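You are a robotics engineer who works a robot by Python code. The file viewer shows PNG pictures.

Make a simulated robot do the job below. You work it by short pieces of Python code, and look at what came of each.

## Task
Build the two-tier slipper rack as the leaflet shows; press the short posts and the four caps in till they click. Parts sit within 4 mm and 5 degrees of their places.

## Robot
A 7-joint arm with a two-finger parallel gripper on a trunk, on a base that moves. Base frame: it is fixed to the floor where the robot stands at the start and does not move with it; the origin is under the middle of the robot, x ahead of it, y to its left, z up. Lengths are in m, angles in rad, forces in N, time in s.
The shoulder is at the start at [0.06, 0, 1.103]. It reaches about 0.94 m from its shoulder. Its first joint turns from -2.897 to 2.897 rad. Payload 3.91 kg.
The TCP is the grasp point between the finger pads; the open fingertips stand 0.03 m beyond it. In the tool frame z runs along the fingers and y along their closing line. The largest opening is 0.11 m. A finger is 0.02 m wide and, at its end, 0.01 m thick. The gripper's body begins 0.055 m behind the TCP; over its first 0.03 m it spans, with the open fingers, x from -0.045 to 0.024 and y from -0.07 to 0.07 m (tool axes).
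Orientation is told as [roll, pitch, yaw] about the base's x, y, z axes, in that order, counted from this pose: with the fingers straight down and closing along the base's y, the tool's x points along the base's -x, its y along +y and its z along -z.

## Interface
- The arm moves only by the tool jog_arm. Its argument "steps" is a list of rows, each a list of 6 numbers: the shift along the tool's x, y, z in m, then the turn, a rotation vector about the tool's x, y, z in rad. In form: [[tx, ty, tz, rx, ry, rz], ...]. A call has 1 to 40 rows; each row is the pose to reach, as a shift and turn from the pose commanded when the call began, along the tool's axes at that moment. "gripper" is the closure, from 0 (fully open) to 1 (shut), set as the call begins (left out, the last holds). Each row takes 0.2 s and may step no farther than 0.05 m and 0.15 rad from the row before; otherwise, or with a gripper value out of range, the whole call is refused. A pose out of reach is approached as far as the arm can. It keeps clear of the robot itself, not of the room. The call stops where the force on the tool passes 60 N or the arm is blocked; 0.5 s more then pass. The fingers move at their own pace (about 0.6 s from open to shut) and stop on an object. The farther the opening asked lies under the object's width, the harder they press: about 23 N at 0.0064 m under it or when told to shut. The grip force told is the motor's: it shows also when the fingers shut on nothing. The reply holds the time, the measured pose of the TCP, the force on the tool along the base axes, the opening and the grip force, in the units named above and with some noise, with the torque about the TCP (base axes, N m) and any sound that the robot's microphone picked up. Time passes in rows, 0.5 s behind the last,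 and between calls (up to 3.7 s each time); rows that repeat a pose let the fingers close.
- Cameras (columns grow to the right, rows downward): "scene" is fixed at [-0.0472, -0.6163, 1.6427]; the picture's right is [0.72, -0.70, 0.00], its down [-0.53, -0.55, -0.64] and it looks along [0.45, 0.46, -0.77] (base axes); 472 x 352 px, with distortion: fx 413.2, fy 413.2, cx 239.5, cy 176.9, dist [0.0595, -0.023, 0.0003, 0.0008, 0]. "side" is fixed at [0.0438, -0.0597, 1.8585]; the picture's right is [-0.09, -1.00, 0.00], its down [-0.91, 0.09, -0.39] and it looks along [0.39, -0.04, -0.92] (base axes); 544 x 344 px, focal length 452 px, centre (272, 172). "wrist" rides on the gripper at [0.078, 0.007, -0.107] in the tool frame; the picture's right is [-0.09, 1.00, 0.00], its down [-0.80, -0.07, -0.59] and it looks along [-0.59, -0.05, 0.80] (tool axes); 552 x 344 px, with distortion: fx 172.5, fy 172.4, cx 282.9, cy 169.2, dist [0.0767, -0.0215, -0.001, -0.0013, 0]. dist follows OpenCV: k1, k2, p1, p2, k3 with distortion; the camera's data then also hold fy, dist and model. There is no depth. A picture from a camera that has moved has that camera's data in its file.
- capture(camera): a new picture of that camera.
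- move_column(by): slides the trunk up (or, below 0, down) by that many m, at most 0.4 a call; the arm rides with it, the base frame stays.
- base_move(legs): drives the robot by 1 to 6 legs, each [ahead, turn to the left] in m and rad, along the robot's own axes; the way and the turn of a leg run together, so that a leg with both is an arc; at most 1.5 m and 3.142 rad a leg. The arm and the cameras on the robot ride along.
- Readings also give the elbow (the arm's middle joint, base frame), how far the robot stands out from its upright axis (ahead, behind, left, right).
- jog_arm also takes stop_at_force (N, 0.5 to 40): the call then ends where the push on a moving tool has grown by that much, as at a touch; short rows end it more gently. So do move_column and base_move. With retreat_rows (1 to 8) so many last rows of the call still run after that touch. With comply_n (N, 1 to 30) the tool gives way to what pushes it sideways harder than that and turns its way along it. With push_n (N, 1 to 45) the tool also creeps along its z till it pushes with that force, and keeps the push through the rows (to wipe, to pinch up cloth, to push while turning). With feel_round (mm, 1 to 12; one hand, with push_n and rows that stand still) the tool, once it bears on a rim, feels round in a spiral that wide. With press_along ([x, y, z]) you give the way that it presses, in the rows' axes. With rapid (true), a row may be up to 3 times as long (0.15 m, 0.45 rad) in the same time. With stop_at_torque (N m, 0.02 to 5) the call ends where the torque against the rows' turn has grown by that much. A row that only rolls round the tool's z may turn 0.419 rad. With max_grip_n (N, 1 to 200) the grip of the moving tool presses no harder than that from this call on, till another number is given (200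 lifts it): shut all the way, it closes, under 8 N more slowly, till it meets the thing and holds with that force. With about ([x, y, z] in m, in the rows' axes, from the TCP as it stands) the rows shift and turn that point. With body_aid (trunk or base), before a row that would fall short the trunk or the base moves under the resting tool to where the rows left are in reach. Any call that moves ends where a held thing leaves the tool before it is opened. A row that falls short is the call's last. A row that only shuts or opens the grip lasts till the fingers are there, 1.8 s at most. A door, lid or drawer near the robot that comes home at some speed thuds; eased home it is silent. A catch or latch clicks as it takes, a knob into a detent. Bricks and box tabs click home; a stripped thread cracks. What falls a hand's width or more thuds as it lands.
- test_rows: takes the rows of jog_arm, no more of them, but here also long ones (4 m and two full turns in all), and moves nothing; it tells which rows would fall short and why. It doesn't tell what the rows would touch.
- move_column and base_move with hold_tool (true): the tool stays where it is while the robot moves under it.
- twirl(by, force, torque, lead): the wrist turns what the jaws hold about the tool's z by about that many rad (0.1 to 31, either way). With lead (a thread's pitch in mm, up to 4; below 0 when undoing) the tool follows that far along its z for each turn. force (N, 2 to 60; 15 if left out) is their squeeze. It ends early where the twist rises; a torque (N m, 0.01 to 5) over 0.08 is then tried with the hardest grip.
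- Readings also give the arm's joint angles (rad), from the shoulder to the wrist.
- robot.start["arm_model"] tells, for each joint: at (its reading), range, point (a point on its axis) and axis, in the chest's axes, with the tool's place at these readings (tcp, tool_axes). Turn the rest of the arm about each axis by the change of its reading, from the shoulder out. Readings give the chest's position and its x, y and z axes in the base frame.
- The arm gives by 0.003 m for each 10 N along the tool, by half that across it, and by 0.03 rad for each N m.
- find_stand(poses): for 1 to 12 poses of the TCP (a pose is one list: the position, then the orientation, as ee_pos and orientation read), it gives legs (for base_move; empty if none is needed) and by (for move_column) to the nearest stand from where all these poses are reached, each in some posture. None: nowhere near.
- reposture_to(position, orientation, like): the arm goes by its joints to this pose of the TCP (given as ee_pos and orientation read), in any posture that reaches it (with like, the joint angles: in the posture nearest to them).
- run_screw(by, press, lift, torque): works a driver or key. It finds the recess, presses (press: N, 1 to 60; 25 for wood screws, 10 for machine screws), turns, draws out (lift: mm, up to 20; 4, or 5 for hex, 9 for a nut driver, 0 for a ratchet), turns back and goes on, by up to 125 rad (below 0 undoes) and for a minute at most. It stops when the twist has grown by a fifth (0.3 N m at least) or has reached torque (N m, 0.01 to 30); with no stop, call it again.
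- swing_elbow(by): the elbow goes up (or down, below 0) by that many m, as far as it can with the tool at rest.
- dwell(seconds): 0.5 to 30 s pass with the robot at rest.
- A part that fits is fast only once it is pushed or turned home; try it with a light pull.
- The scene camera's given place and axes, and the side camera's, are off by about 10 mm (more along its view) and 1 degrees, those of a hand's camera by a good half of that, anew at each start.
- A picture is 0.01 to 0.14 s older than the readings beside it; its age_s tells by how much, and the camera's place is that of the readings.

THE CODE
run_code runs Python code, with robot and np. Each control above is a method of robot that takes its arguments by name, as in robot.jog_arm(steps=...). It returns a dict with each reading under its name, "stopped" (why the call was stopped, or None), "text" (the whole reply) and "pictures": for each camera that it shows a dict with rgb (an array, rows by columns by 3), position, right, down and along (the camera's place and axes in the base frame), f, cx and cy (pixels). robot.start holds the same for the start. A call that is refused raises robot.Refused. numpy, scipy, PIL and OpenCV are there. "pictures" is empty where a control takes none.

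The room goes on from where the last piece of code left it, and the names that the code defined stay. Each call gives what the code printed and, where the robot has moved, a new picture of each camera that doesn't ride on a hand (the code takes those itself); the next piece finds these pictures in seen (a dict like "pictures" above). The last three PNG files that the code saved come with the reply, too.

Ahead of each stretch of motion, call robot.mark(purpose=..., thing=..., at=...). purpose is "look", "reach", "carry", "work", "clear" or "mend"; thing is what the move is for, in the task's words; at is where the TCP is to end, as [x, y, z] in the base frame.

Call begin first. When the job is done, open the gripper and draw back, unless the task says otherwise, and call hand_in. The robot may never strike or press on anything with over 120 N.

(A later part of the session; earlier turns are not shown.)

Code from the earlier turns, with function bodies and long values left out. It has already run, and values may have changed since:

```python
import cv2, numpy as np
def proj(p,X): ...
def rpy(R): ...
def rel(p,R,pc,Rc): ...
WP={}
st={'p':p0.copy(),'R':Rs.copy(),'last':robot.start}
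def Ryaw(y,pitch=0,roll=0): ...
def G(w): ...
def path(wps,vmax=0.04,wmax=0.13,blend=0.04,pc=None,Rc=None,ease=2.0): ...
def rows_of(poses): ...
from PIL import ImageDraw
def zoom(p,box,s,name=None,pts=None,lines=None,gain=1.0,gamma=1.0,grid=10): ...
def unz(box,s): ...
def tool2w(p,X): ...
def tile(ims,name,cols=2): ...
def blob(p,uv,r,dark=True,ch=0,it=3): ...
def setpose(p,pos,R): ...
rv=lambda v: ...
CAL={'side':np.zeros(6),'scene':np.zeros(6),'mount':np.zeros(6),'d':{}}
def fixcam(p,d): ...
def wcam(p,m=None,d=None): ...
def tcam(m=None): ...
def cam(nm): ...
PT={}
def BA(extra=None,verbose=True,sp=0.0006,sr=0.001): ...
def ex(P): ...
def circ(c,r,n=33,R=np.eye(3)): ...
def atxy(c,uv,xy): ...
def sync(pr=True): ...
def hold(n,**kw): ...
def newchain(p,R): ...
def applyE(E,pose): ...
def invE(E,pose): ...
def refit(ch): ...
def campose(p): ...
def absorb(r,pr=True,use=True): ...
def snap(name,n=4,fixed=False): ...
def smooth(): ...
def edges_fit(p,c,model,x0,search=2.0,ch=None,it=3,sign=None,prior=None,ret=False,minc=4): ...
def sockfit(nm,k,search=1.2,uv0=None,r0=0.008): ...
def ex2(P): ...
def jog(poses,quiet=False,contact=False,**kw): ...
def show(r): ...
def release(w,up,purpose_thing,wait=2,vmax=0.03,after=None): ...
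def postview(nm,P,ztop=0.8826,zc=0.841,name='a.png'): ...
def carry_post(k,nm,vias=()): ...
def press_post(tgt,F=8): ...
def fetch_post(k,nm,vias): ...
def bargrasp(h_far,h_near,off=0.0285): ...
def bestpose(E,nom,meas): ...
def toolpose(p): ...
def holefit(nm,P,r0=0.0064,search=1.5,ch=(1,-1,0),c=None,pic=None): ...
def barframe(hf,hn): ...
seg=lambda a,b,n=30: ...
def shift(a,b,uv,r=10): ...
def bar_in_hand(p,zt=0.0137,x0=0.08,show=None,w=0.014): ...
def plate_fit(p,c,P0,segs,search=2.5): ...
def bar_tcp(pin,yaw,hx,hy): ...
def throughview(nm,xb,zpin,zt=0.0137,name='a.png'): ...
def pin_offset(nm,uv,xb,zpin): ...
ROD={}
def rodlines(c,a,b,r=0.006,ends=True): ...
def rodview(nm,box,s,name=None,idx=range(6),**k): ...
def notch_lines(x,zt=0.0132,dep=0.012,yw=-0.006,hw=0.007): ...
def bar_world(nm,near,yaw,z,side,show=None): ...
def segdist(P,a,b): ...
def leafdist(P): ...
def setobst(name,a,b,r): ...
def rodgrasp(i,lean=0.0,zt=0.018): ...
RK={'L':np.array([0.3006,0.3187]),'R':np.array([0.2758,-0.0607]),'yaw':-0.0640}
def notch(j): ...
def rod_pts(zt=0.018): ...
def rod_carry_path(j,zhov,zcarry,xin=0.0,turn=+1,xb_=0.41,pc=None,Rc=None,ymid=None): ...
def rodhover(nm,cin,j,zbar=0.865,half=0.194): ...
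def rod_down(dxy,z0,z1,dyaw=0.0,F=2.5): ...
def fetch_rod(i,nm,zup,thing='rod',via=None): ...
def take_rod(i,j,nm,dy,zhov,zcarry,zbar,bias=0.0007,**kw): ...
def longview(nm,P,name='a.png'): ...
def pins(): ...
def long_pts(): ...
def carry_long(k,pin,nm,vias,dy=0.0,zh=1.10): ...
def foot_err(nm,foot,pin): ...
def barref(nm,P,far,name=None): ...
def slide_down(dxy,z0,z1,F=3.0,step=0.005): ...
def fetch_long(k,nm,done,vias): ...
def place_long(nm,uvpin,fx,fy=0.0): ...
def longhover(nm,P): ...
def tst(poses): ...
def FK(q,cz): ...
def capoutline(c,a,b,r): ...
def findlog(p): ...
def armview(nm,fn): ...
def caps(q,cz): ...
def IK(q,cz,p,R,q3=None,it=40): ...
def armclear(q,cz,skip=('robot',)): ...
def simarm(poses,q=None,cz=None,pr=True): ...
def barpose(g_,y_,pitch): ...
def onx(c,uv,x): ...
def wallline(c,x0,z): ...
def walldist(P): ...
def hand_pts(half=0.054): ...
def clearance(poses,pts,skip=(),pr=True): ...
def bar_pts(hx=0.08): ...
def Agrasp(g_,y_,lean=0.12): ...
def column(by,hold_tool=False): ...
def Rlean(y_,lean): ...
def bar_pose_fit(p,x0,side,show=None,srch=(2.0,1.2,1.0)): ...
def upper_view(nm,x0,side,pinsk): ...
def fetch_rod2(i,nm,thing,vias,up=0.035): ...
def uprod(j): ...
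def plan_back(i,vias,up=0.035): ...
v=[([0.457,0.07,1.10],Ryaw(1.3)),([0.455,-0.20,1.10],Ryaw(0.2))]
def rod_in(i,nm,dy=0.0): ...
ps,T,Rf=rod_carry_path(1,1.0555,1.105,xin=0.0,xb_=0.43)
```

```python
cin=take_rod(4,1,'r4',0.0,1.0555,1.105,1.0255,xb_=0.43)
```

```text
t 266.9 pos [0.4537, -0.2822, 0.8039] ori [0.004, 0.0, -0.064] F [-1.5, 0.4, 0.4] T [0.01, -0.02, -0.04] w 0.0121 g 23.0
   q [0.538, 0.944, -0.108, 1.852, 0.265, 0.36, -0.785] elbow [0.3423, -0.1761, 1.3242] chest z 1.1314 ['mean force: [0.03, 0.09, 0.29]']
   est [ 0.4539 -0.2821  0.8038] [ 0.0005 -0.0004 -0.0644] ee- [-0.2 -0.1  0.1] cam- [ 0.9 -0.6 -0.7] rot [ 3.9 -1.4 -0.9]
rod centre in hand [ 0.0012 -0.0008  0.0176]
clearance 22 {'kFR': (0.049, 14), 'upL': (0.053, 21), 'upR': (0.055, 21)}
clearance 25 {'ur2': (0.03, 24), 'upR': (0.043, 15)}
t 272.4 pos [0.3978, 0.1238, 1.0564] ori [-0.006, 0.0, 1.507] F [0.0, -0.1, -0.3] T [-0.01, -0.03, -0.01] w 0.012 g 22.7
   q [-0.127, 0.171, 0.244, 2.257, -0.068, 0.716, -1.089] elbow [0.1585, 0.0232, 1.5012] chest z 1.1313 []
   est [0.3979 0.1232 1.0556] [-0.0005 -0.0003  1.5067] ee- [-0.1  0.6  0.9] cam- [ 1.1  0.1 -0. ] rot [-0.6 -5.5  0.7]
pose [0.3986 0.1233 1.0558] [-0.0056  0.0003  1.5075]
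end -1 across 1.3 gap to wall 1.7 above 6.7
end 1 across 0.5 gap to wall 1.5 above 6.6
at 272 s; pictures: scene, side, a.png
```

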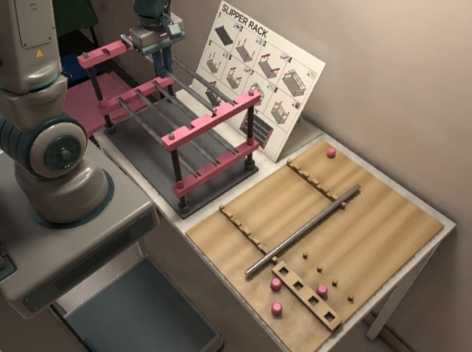

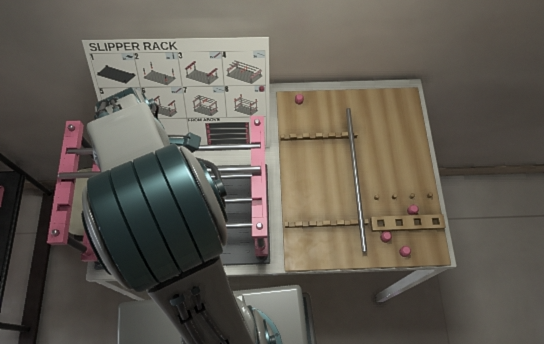

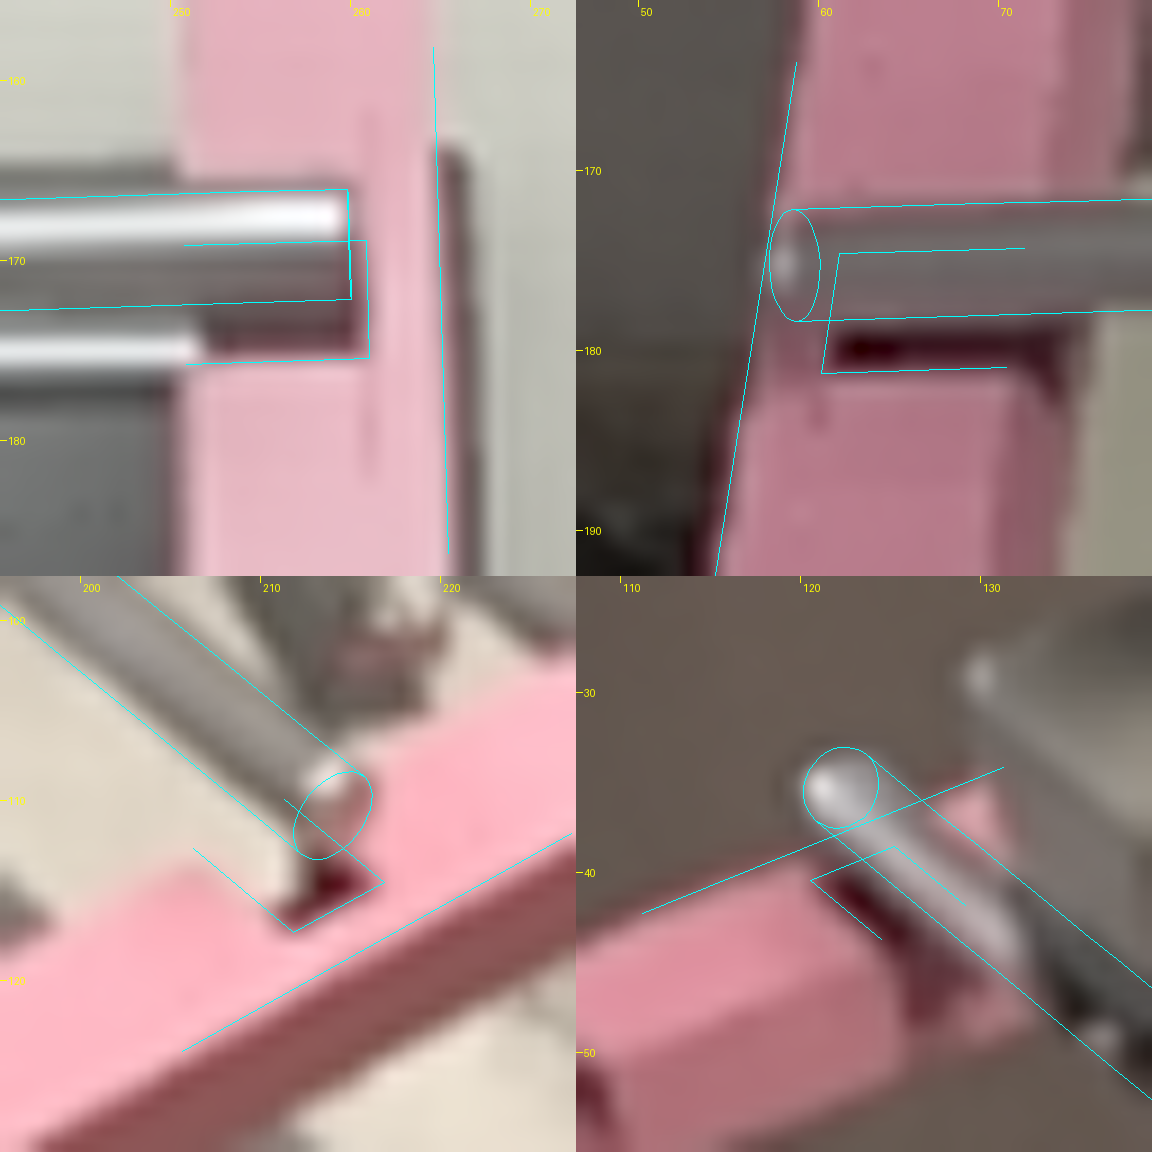

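```python
r=rod_down(np.array([-0.0008,-0.0007]),1.0515,1.0355,dyaw=-0.001)
snap('r4d',fixed=True); rodhover('r4d',cin,1,1.0255,half=.1945)
```

```text
t 273.8 pos [0.3963, 0.1225, 1.0358] ori [-0.006, -0.002, 1.507] F [0.7, 0.8, 0.1] T [0.1, 0.01, 0.02] w 0.012 g 22.8
   q [-0.131, 0.211, 0.239, 2.283, -0.082, 0.651, -1.077] elbow [0.1729, 0.0223, 1.4947] chest z 1.1313 []
   est [0.3971 0.1225 1.0355] [-0.0011 -0.0008  1.5057] ee- [-0.8  0.   0.3] cam- [ 0.7  0.4 -0.2] rot [ 1.4 -5.3  0.4]
pose [0.3976 0.1227 1.0355] [-0.0058 -0.0021  1.5061]
end -1 across -0.0 gap to wall 1.1 above -14.0
end 1 across -0.3 gap to wall 2.1 above -13.2
at 274 s; pictures: scene, side, a.png
```

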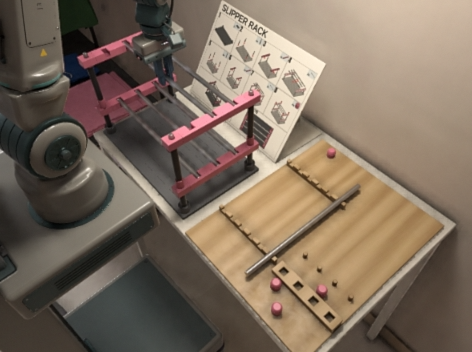

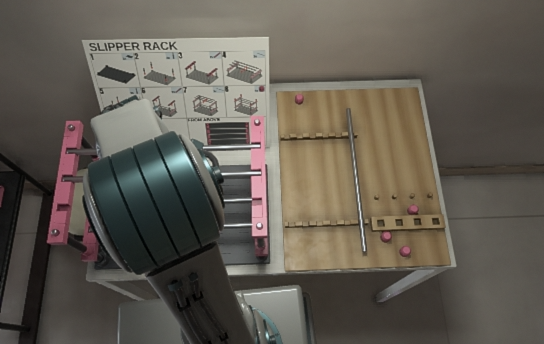

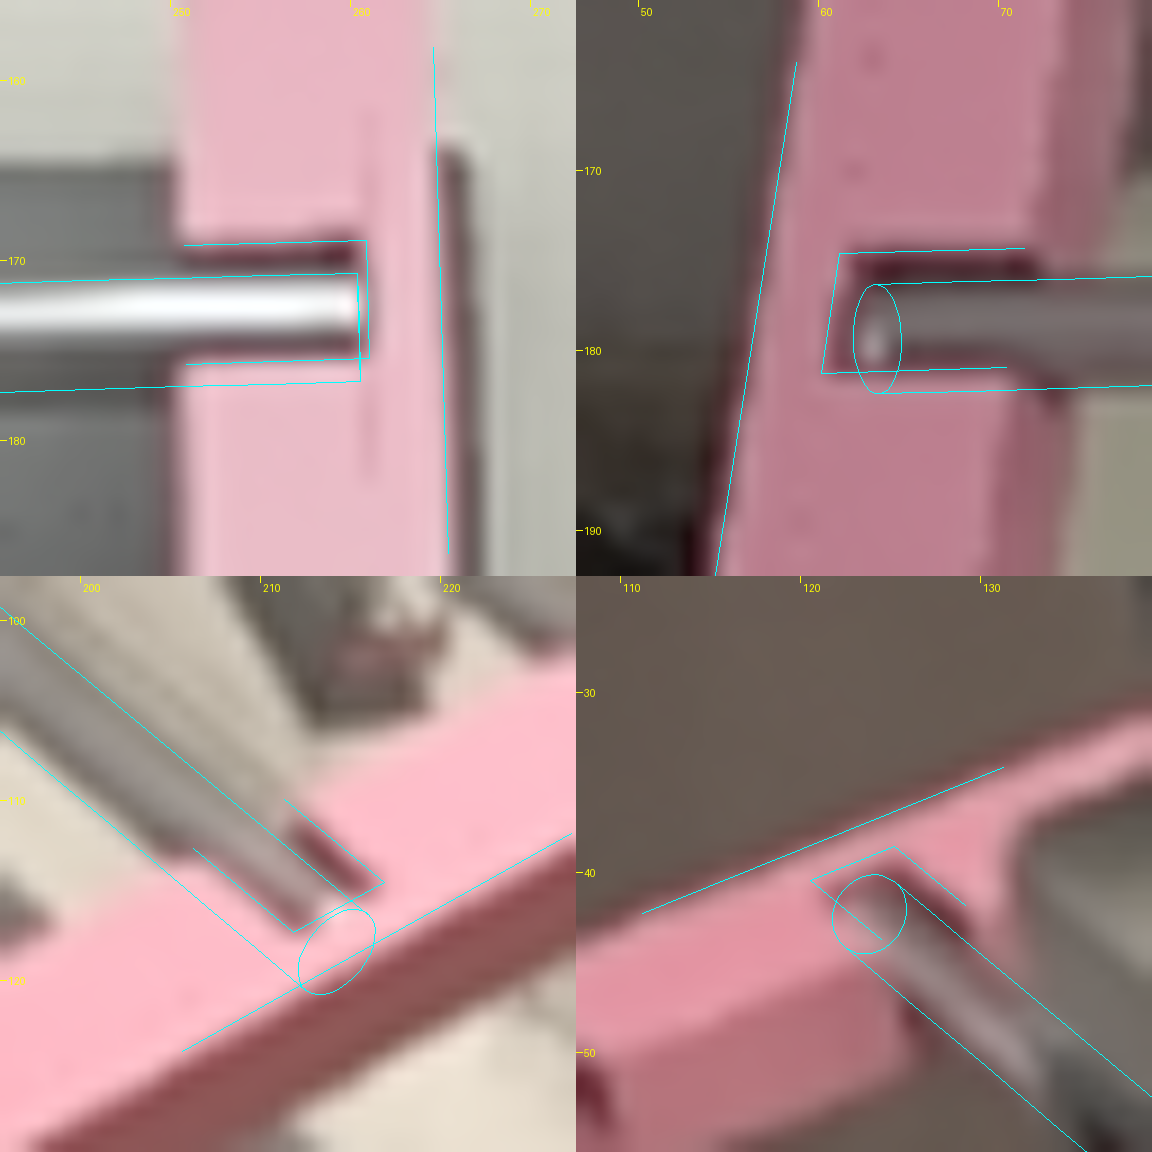

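```python
uprod(1)
v=[([0.403,0.07,1.10],Ryaw(1.3)),([0.44,-0.21,1.10],Ryaw(0.2))]
plan_back(5,v)
fetch_rod2(5,'r5','rod',v)
```

```text
arm (0.124, 'hand', 'ur1', 0) ik err 0.0 q end [ 0.58  0.97 -0.14  1.78  0.28  0.41 -0.85] elbow [ 0.338 -0.186  1.316]
clearance 20 {'upR': (0.038, 4), 'ur1': (0.043, 0), 'ur2': (0.046, 4), 'kFR': (0.055, 4)}
every row is in reach
[[ 0.398  0.117  1.073  1.485]
 [ 0.399  0.101  1.082  1.423]
 [ 0.403  0.074  1.095  1.317]
 [ 0.407  0.041  1.1    1.187]
 [ 0.411  0.008  1.1    1.056]
 [ 0.416 -0.025  1.1    0.926]
 [ 0.42  -0.058  1.1    0.796]
 [ 0.424 -0.091  1.1    0.666]
 [ 0.429 -0.125  1.1    0.535]
 [ 0.433 -0.158  1.1    0.405]
 [ 0.437 -0.19   1.098  0.275]
 [ 0.441 -0.218  1.082  0.177]
 [ 0.443 -0.239  1.052  0.128]
 [ 0.445 -0.258  1.021  0.081]
 [ 0.447 -0.277  0.99   0.034]
 [ 0.449 -0.296  0.958 -0.013]
 [ 0.451 -0.311  0.925 -0.062]
 [ 0.452 -0.317  0.889 -0.065]
 [ 0.452 -0.317  0.858 -0.065]
 [ 0.452 -0.317  0.84  -0.065]
 [ 0.452 -0.317  0.834 -0.065]]
t 275.7 pos [0.3957, 0.1216, 1.0718] ori [-0.006, -0.002, 1.507] F [0.3, 0.7, 0.0] T [-0.01, 0.03, 0.02] w 0.025 g 0.0
   q [-0.117, 0.134, 0.248, 2.248, -0.049, 0.757, -1.108] elbow [0.1489, 0.0191, 1.5025] chest z 1.1313 []
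   est [0.3969 0.1224 1.0707] [-0.002  -0.0012  1.5056] ee- [-1.4 -0.9  1.3] cam- [-0.5  1.1  0.9] rot [ 0.7 -4.7  0.5]
arm (0.127, 'hand', 'ur1', 0) ik err 0.0 q end [ 0.57  0.97 -0.14  1.78  0.29  0.41 -0.85] elbow [ 0.338 -0.186  1.316]
clearance 20 {'upR': (0.038, 4), 'ur1': (0.043, 0), 'ur2': (0.046, 4), 'kFR': (0.055, 4)}
t 280.3 pos [0.4516, -0.3171, 0.8339] ori [0.001, 0.001, -0.065] F [0.2, 0.0, -0.4] T [-0.02, 0.02, 0.0] w 0.025 g 0.0
   q [0.571, 0.901, -0.141, 1.805, 0.251, 0.456, -0.822] elbow [0.3267, -0.1777, 1.3354] chest z 1.1313 []
   est [ 0.4518 -0.3166  0.8339] [ 0.0003 -0.0005 -0.0653] ee- [-0.  -0.5 -0.1] cam- [ 0.6 -0.8  0.4] rot [ 0.5  1.5 -0.3]
at rod [-0.     -0.0003  0.0301] [ 0.0004  0.0015 -0.0003]
at 280 s; pictures: scene, side, a.png, b.png
```

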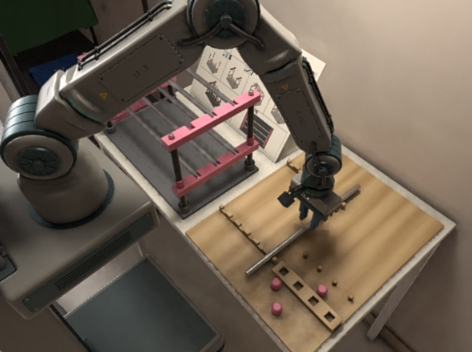

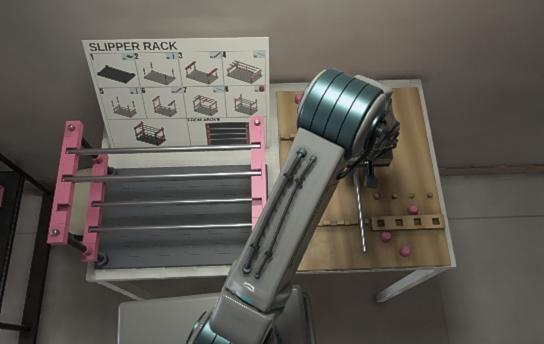

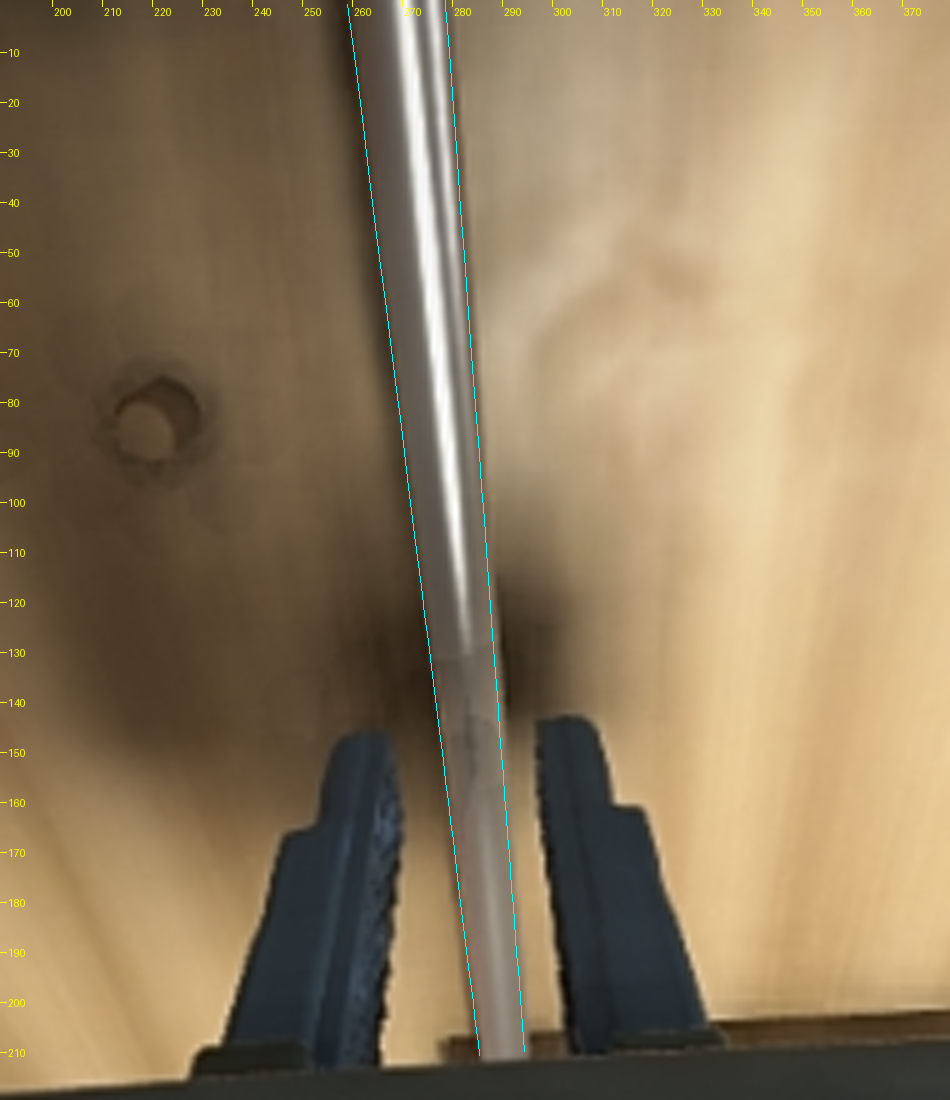

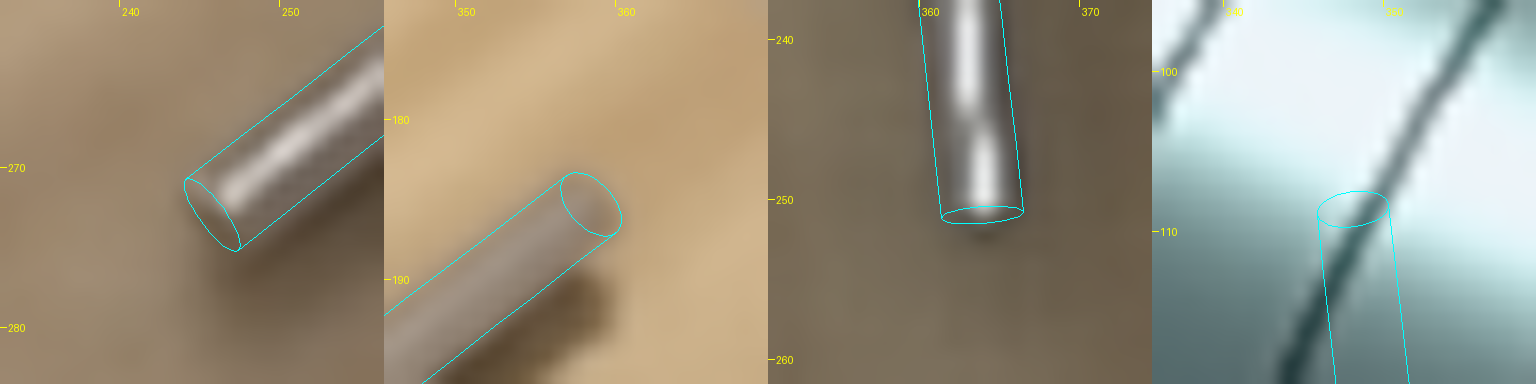

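```python
rod_in(5,'r5g',0.0004)
ps,T,Rf=rod_carry_path(0,1.0555,1.105,xin=0.0,xb_=0.43)
clearance(ps[:-3],rod_pts()); clearance(ps,hand_pts()); simarm(ps); print(tst(ps+[(ps[-1][0]-[0,0,0.02],ps[-1][1])]))
# rod against the arm's own links
q=st['last']['joint angles']; cz=st['last']['chest position'][2]; best=9
for p_,R_ in ps:
    q,e=IK(q,cz,p_,R_); P=rod_pts()@R_.T+p_
    for nm,a,b,r_ in caps(q,cz)[:3]: best=min(best,segdist(P,a,b).min()-r_)
print('rod to arm',best)
```

```text
t 282.0 pos [0.451, -0.3174, 0.8036] ori [0.001, 0.001, -0.065] F [-0.7, 0.4, 0.4] T [0.01, 0.0, -0.01] w 0.025 g 0.0
   q [0.585, 0.969, -0.124, 1.78, 0.257, 0.41, -0.827] elbow [0.3368, -0.1876, 1.3163] chest z 1.1313 []
   est [ 0.4517 -0.3164  0.8039] [ 0.     -0.0002 -0.0652] ee- [-0.6 -1.2 -0.4] cam- [ 1.  -1.9 -0.4] rot [ 0.1  1.7 -0.1]
[-0.0001 -0.0009 -0.0002]
clearance 23 {'kFR': (0.051, 14), 'upL': (0.053, 22), 'upR': (0.055, 22), 'kNR': (0.059, 20)}
clearance 26 {'ur1': (0.03, 25), 'upR': (0.043, 16)}
arm (0.12, 'hand', 'ur1', 25) ik err 0.0 q end [-0.1   0.05  0.33  2.41 -0.03  0.68 -1.05] elbow [0.113 0.018 1.509]
every row is in reach
rod to arm 0.19743335980036625
at 282 s; pictures: scene, side, a.png, b.png
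```

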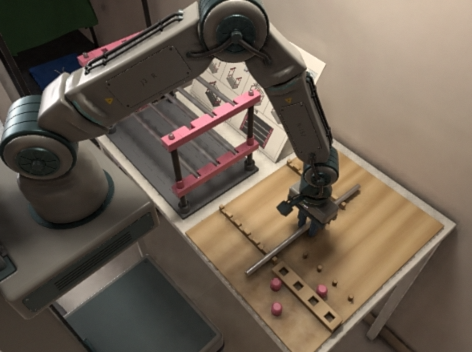

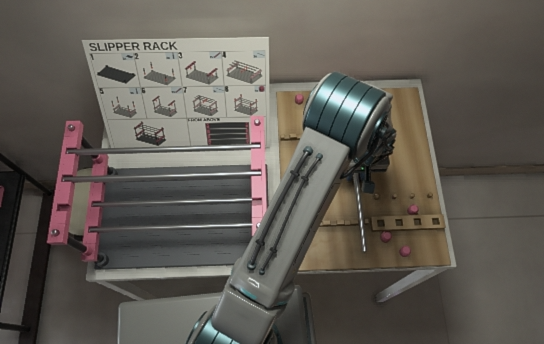

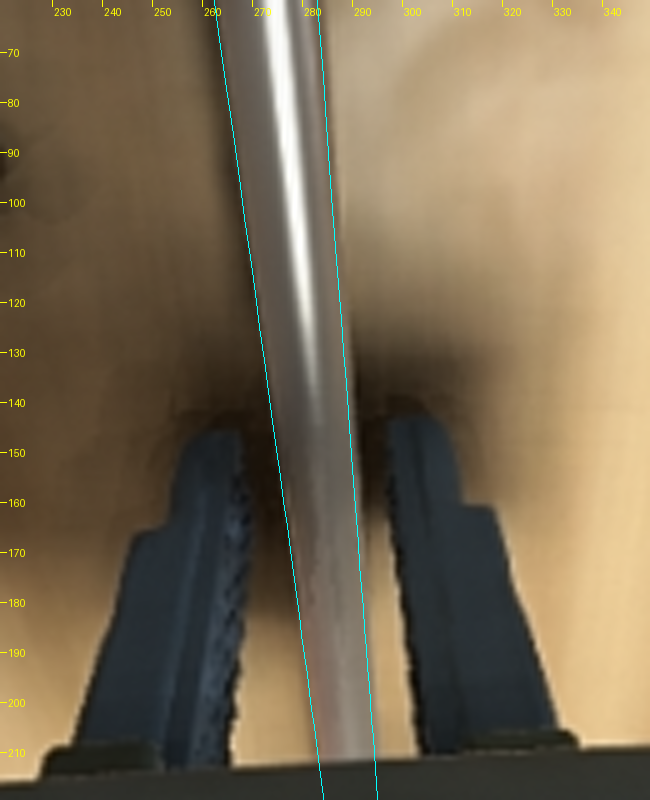

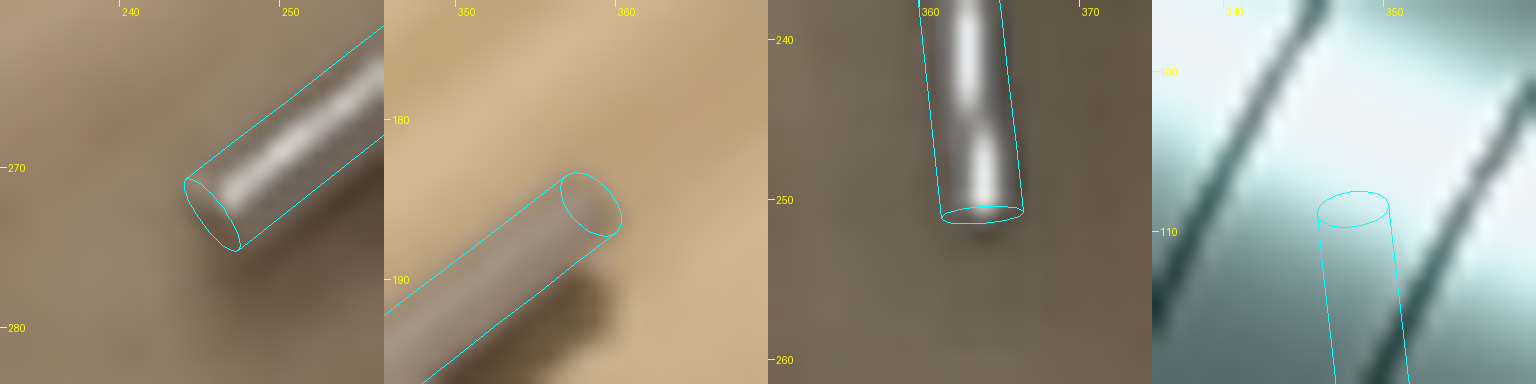

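```python
cin=take_rod(5,0,'r5',0.0008,1.0555,1.105,1.0255,xb_=0.43,bias=0.0002)
```

```text
t 282.9 pos [0.4524, -0.3154, 0.8034] ori [0.0, 0.002, -0.062] F [-0.8, -0.5, -0.2] T [-0.01, -0.05, -0.06] w 0.0119 g 23.0
   q [0.581, 0.967, -0.124, 1.784, 0.257, 0.408, -0.826] elbow [0.34, -0.1872, 1.3155] chest z 1.1313 ['mean force: [0.04, -0.34, -0.23]']
   est [ 0.4517 -0.3156  0.8039] [ 0.     -0.0002 -0.0652] ee- [ 0.7  0.2 -0.5] cam- [ 1.1 -0.8 -0.1] rot [0.1 2.8 2.3]
rod centre in hand [ 0.0003 -0.0008  0.0178]
clearance 23 {'kFR': (0.051, 14), 'upL': (0.053, 22), 'upR': (0.055, 22), 'kNR': (0.059, 20)}
clearance 26 {'ur1': (0.03, 25), 'upR': (0.043, 16)}
t 288.5 pos [0.3378, 0.1267, 1.0543] ori [0.002, -0.001, 1.505] F [0.1, 0.0, 0.2] T [0.02, 0.04, 0.01] w 0.0119 g 22.9
   q [-0.127, 0.052, 0.304, 2.416, -0.019, 0.679, -1.059] elbow [0.1135, 0.0186, 1.5063] chest z 1.1316 []
   est [0.338  0.1261 1.0553] [-0.0002 -0.0001  1.5066] ee- [-0.2  0.6 -1.2] cam- [ 0.3  0.5 -1.3] rot [ 1.7  2.  -2.1]
pose [0.3378 0.1266 1.0548] [ 0.0021 -0.0016  1.5047]
end -1 across -0.5 gap to wall 2.1 above 5.2
end 1 across -0.1 gap to wall 1.1 above 5.8
at 289 s; pictures: scene, side, a.png
```

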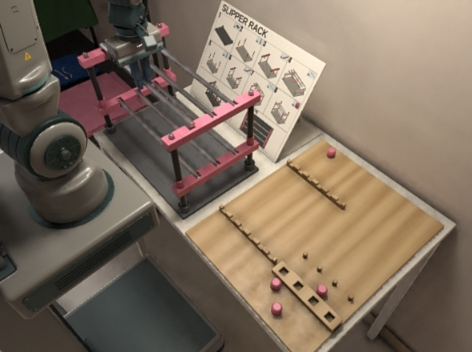

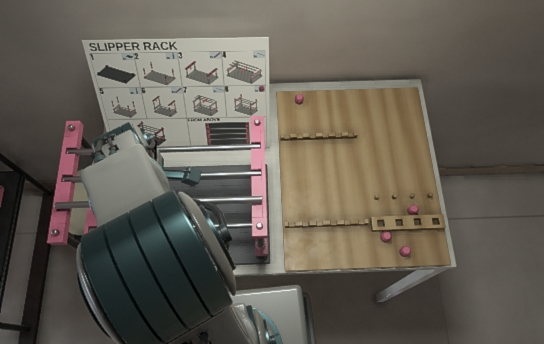

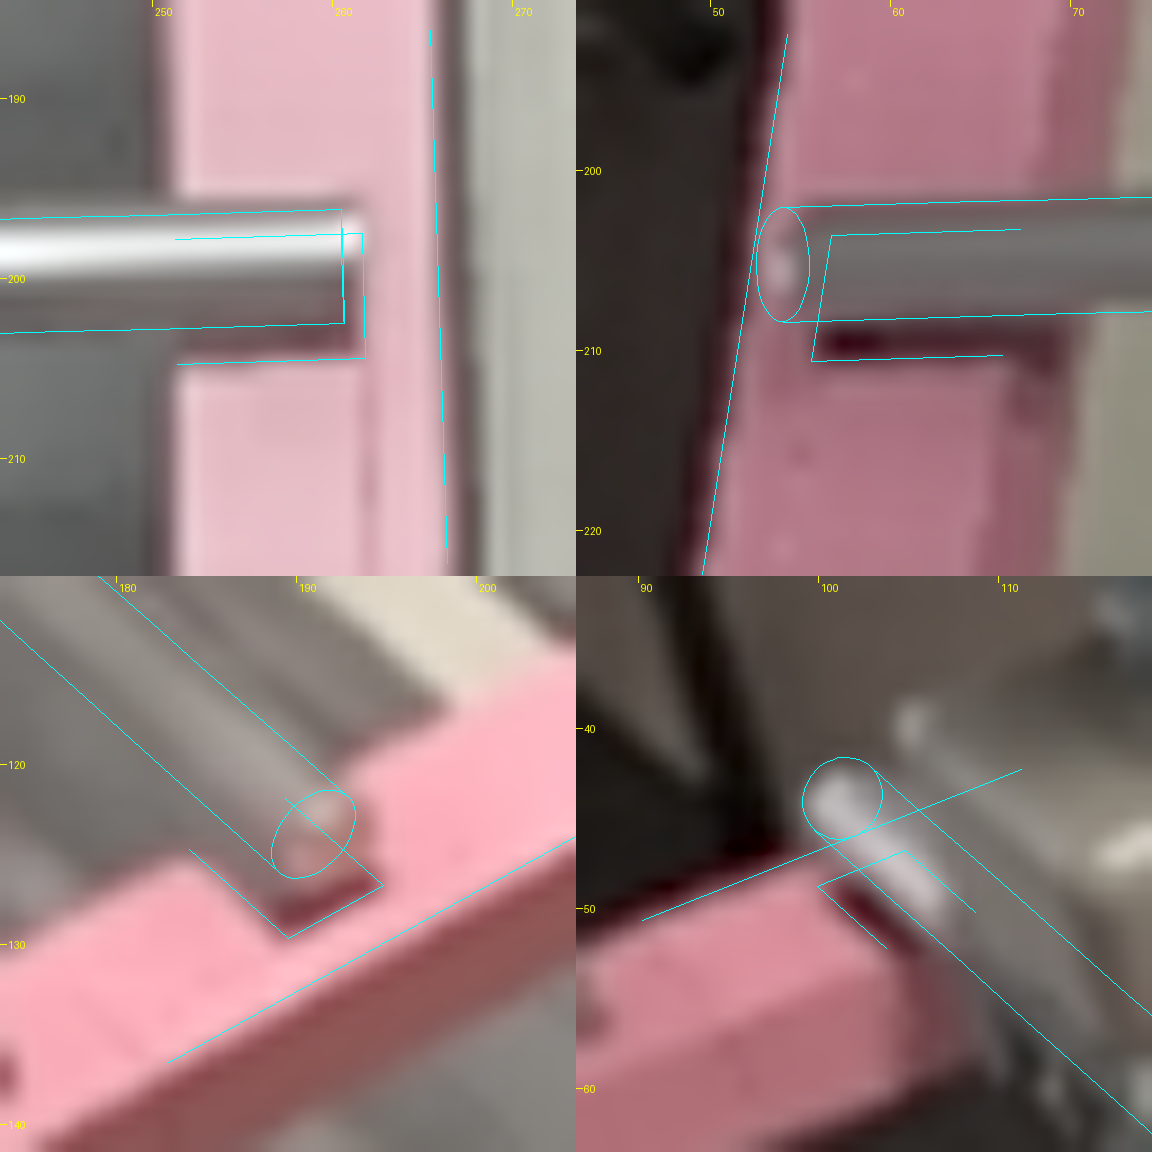

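```python
r=rod_down(np.array([0.0002,0.0001]),1.0515,1.0355,dyaw=0.001)
snap('r5d',fixed=True); rodhover('r5d',cin,0,1.0255,half=.1945)
```

```text
t 290.4 pos [0.3372, 0.1268, 1.0372] ori [0.002, 0.001, 1.505] F [0.0, 0.2, 0.7] T [-0.03, 0.0, 0.0] w 0.0119 g 23.1
   q [-0.136, 0.099, 0.302, 2.435, -0.047, 0.616, -1.028] elbow [0.1313, 0.0223, 1.5043] chest z 1.1316 ["stopped in row 5: the force on the tool changed by as much as was asked; the commanded pose now lies on the row's line, as far along as the tool got"]
   est [0.3382 0.1262 1.037 ] [-0.0002 -0.0001  1.5076] ee- [-1.   0.6  0.2] cam- [-0.1  0.6 -0.2] rot [ 0.1  3.2 -2.6]
pose [0.3376 0.1266 1.037 ] [ 0.003 -0.     1.505]
end -1 across -0.6 gap to wall 2.0 above -12.3
end 1 across -0.4 gap to wall 1.2 above -12.3
at 290 s; pictures: scene, side, a.png
```

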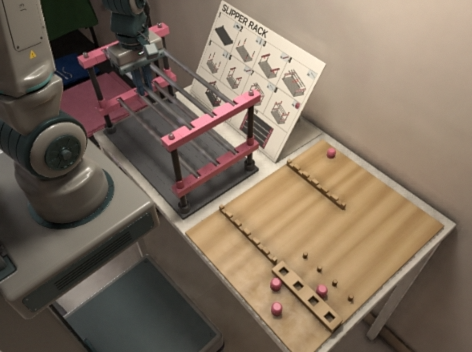

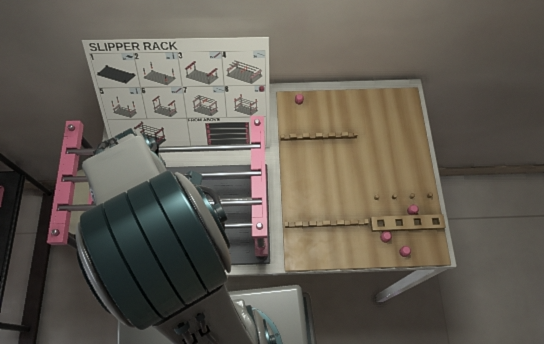

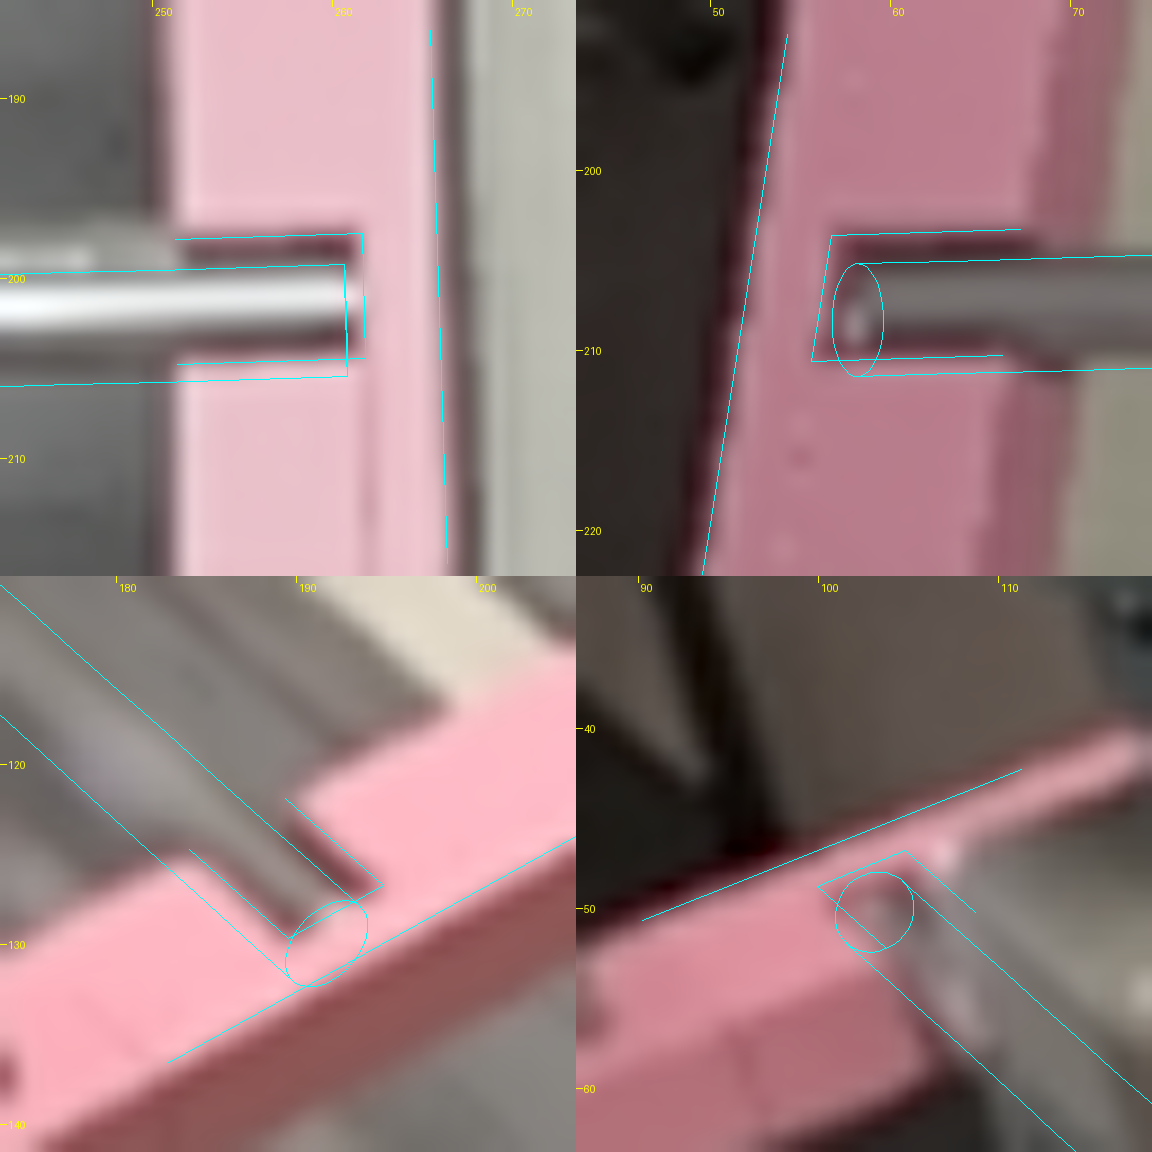

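```python
uprod(0)
res=[]
for nm in WP:
    try: c=cam(nm)
    except Exception as e: continue
    for k in ['cap1','cap2','cap3','cap4']:
        X=PT[k]-[0,0,0.01]; v_=X-c['position']; dz=v_@c['along']
        if dz<0.03: continue
        uv=proj(c,X)[0]
        if 10<uv[0]<542 and 10<uv[1]<200 and np.linalg.norm(v_)/dz<2.2: res.append((round(float(np.linalg.norm(v_)),3),nm,k,uv.round(1)))
res.sort(key=lambda t:t[0]); print(res[:30])
ims=[]; seen_=set()
for d_,nm,k,uv in res:
    key=(k,tuple((uv/25).round()))
    if key in seen_: continue
    seen_.add(key); c=cam(nm); X=PT[k]
    ls=[proj(c,circ([X[0],X[1],0.765],0.012)),proj(c,circ([X[0],X[1],0.788],0.009))]
    im=zoom(WP[nm],(uv[0]-28,uv[1]-28,uv[0]+28,uv[1]+28),7,lines=ls,gamma=.8); ImageDraw.Draw(im).text((30,30),nm+' '+k,fill=(255,255,255)); ims.append(im)
    if len(ims)==12: break
tile(ims,'a.png',4)
```

```text
[(0.191, 'r5g', 'cap2', array([37.7, 39. ])), (0.192, 'r5b', 'cap2', array([35.5, 38.3])), (0.2, 'g2', 'cap4', array([274.5,  53.3])), (0.204, 'g3', 'cap4', array([322.1,  50.5])), (0.206, 'g1', 'cap3', array([273.4,  94.8])), (0.207, 'g1', 'cap4', array([227.2,  53.5])), (0.208, 'g2', 'cap3', array([314.6,  94.1])), (0.213, 'r5h', 'cap2', array([82.2, 37. ])), (0.216, 'g4', 'cap4', array([371.2,  47.4])), (0.22, 'g3', 'cap3', array([357.2,  91. ])), (0.231, 'g3', 'cap2', array([287.1, 147.8])), (0.234, 'g2', 'cap2', array([252.8, 149.3])), (0.235, 'g4', 'cap2', array([320.8, 146.9])), (0.236, 'r4h', 'cap2', array([34.7, 42.8])), (0.239, 'g4', 'cap3', array([401.4,  88.6])), (0.247, 'g1', 'cap2', array([219.1, 149.3])), (0.271, 'l3g', 'cap2', array([285.4,  77.6])), (0.271, 'L3b', 'cap2', array([285.4,  77.5])), (0.273, 'l2g', 'cap2', array([252. ,  79.6])), (0.273, 'L2b', 'cap2', array([252. ,  79.3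])), (0.273, 'l4g', 'cap2', array([318. ,  76.7])), (0.273, 'L4b', 'cap2', array([319.7,  76.5])), (0.28, 'l1g', 'cap2', array([218.9,  78. ])), (0.28, 'l1g2', 'cap2', array([218.8,  78.1])), (0.283, 'w2', 'cap4', array([244.7,  70.4])), (0.283, 'l1g3', 'cap2', array([219.2,  78.1])), (0.283, 'L1b', 'cap2', array([219.1,  78.1])), (0.285, 'w2', 'cap3', array([276. ,  98.2])), (0.321, 'w2', 'cap2', array([234.9, 139. ])), (0.402, 'hb3', 'cap3', array([43.5, 87.8]))]
at 290 s; pictures: a.png
```

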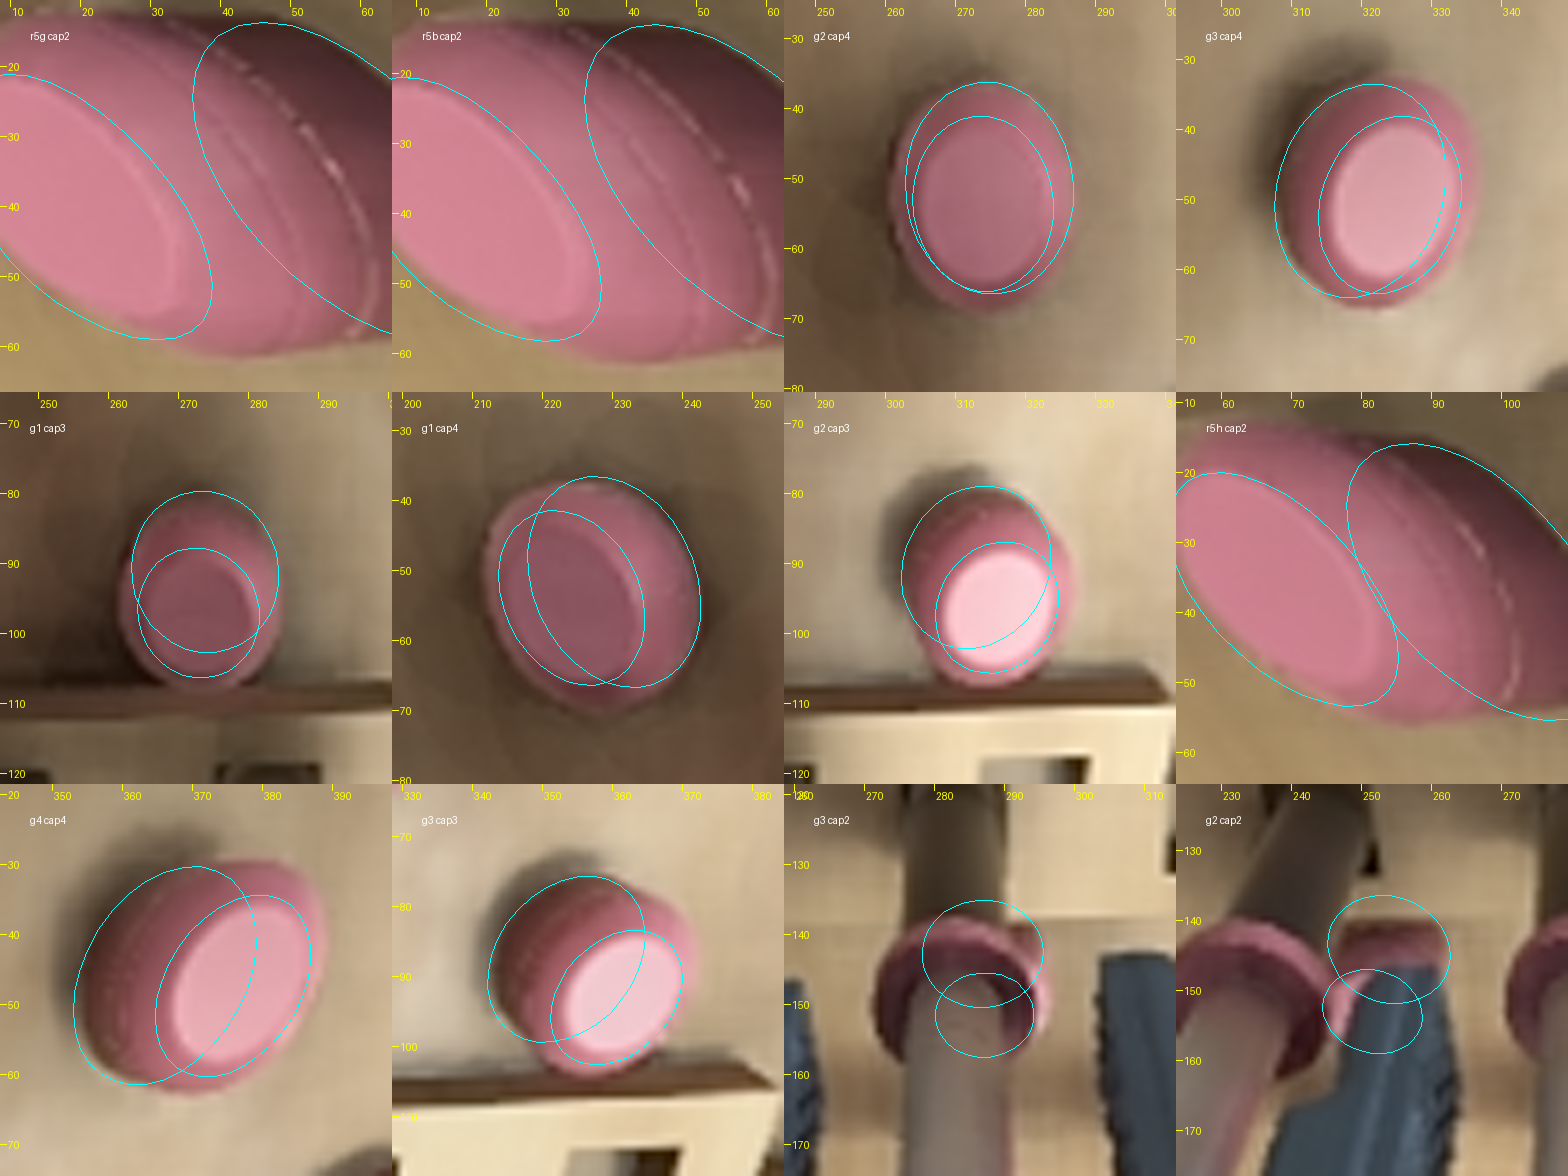

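```python
ims=[]
for nm in ['r5g','r5h','r4h','r4g']:
    c=cam(nm); X=PT['cap2']
    ls=[proj(c,circ([X[0],X[1],z],r_)) for z,r_ in[(0.765,0.012),(0.775,0.012),(0.783,0.012),(0.788,0.008)]]
    ims.append(zoom(WP[nm],(0,0,130,80),6,gamma=.8)); ims.append(zoom(WP[nm],(0,0,130,80),6,lines=ls,gamma=.8))
tile(ims,'a.png',2)
g=WP['r5d']; ims=[]
for key in ['side','scene']:
    cc=fixcam(g[key],CAL[key])
    for k in ['cap1','cap2','cap3','cap4']:
        X=PT[k]; uv=proj(cc,X-[0,0,.01])[0]
        ls=[proj(cc,circ([X[0],X[1],z],r_)) for z,r_ in[(0.765,0.012),(0.783,0.012),(0.788,0.008)]]
        ims.append(zoom(g[key],(uv[0]-11,uv[1]-11,uv[0]+12,uv[1]+12),16,lines=ls,gamma=.8))
tile(ims,'b.png',4)
```

```text
at 290 s; pictures: a.png, b.png
```

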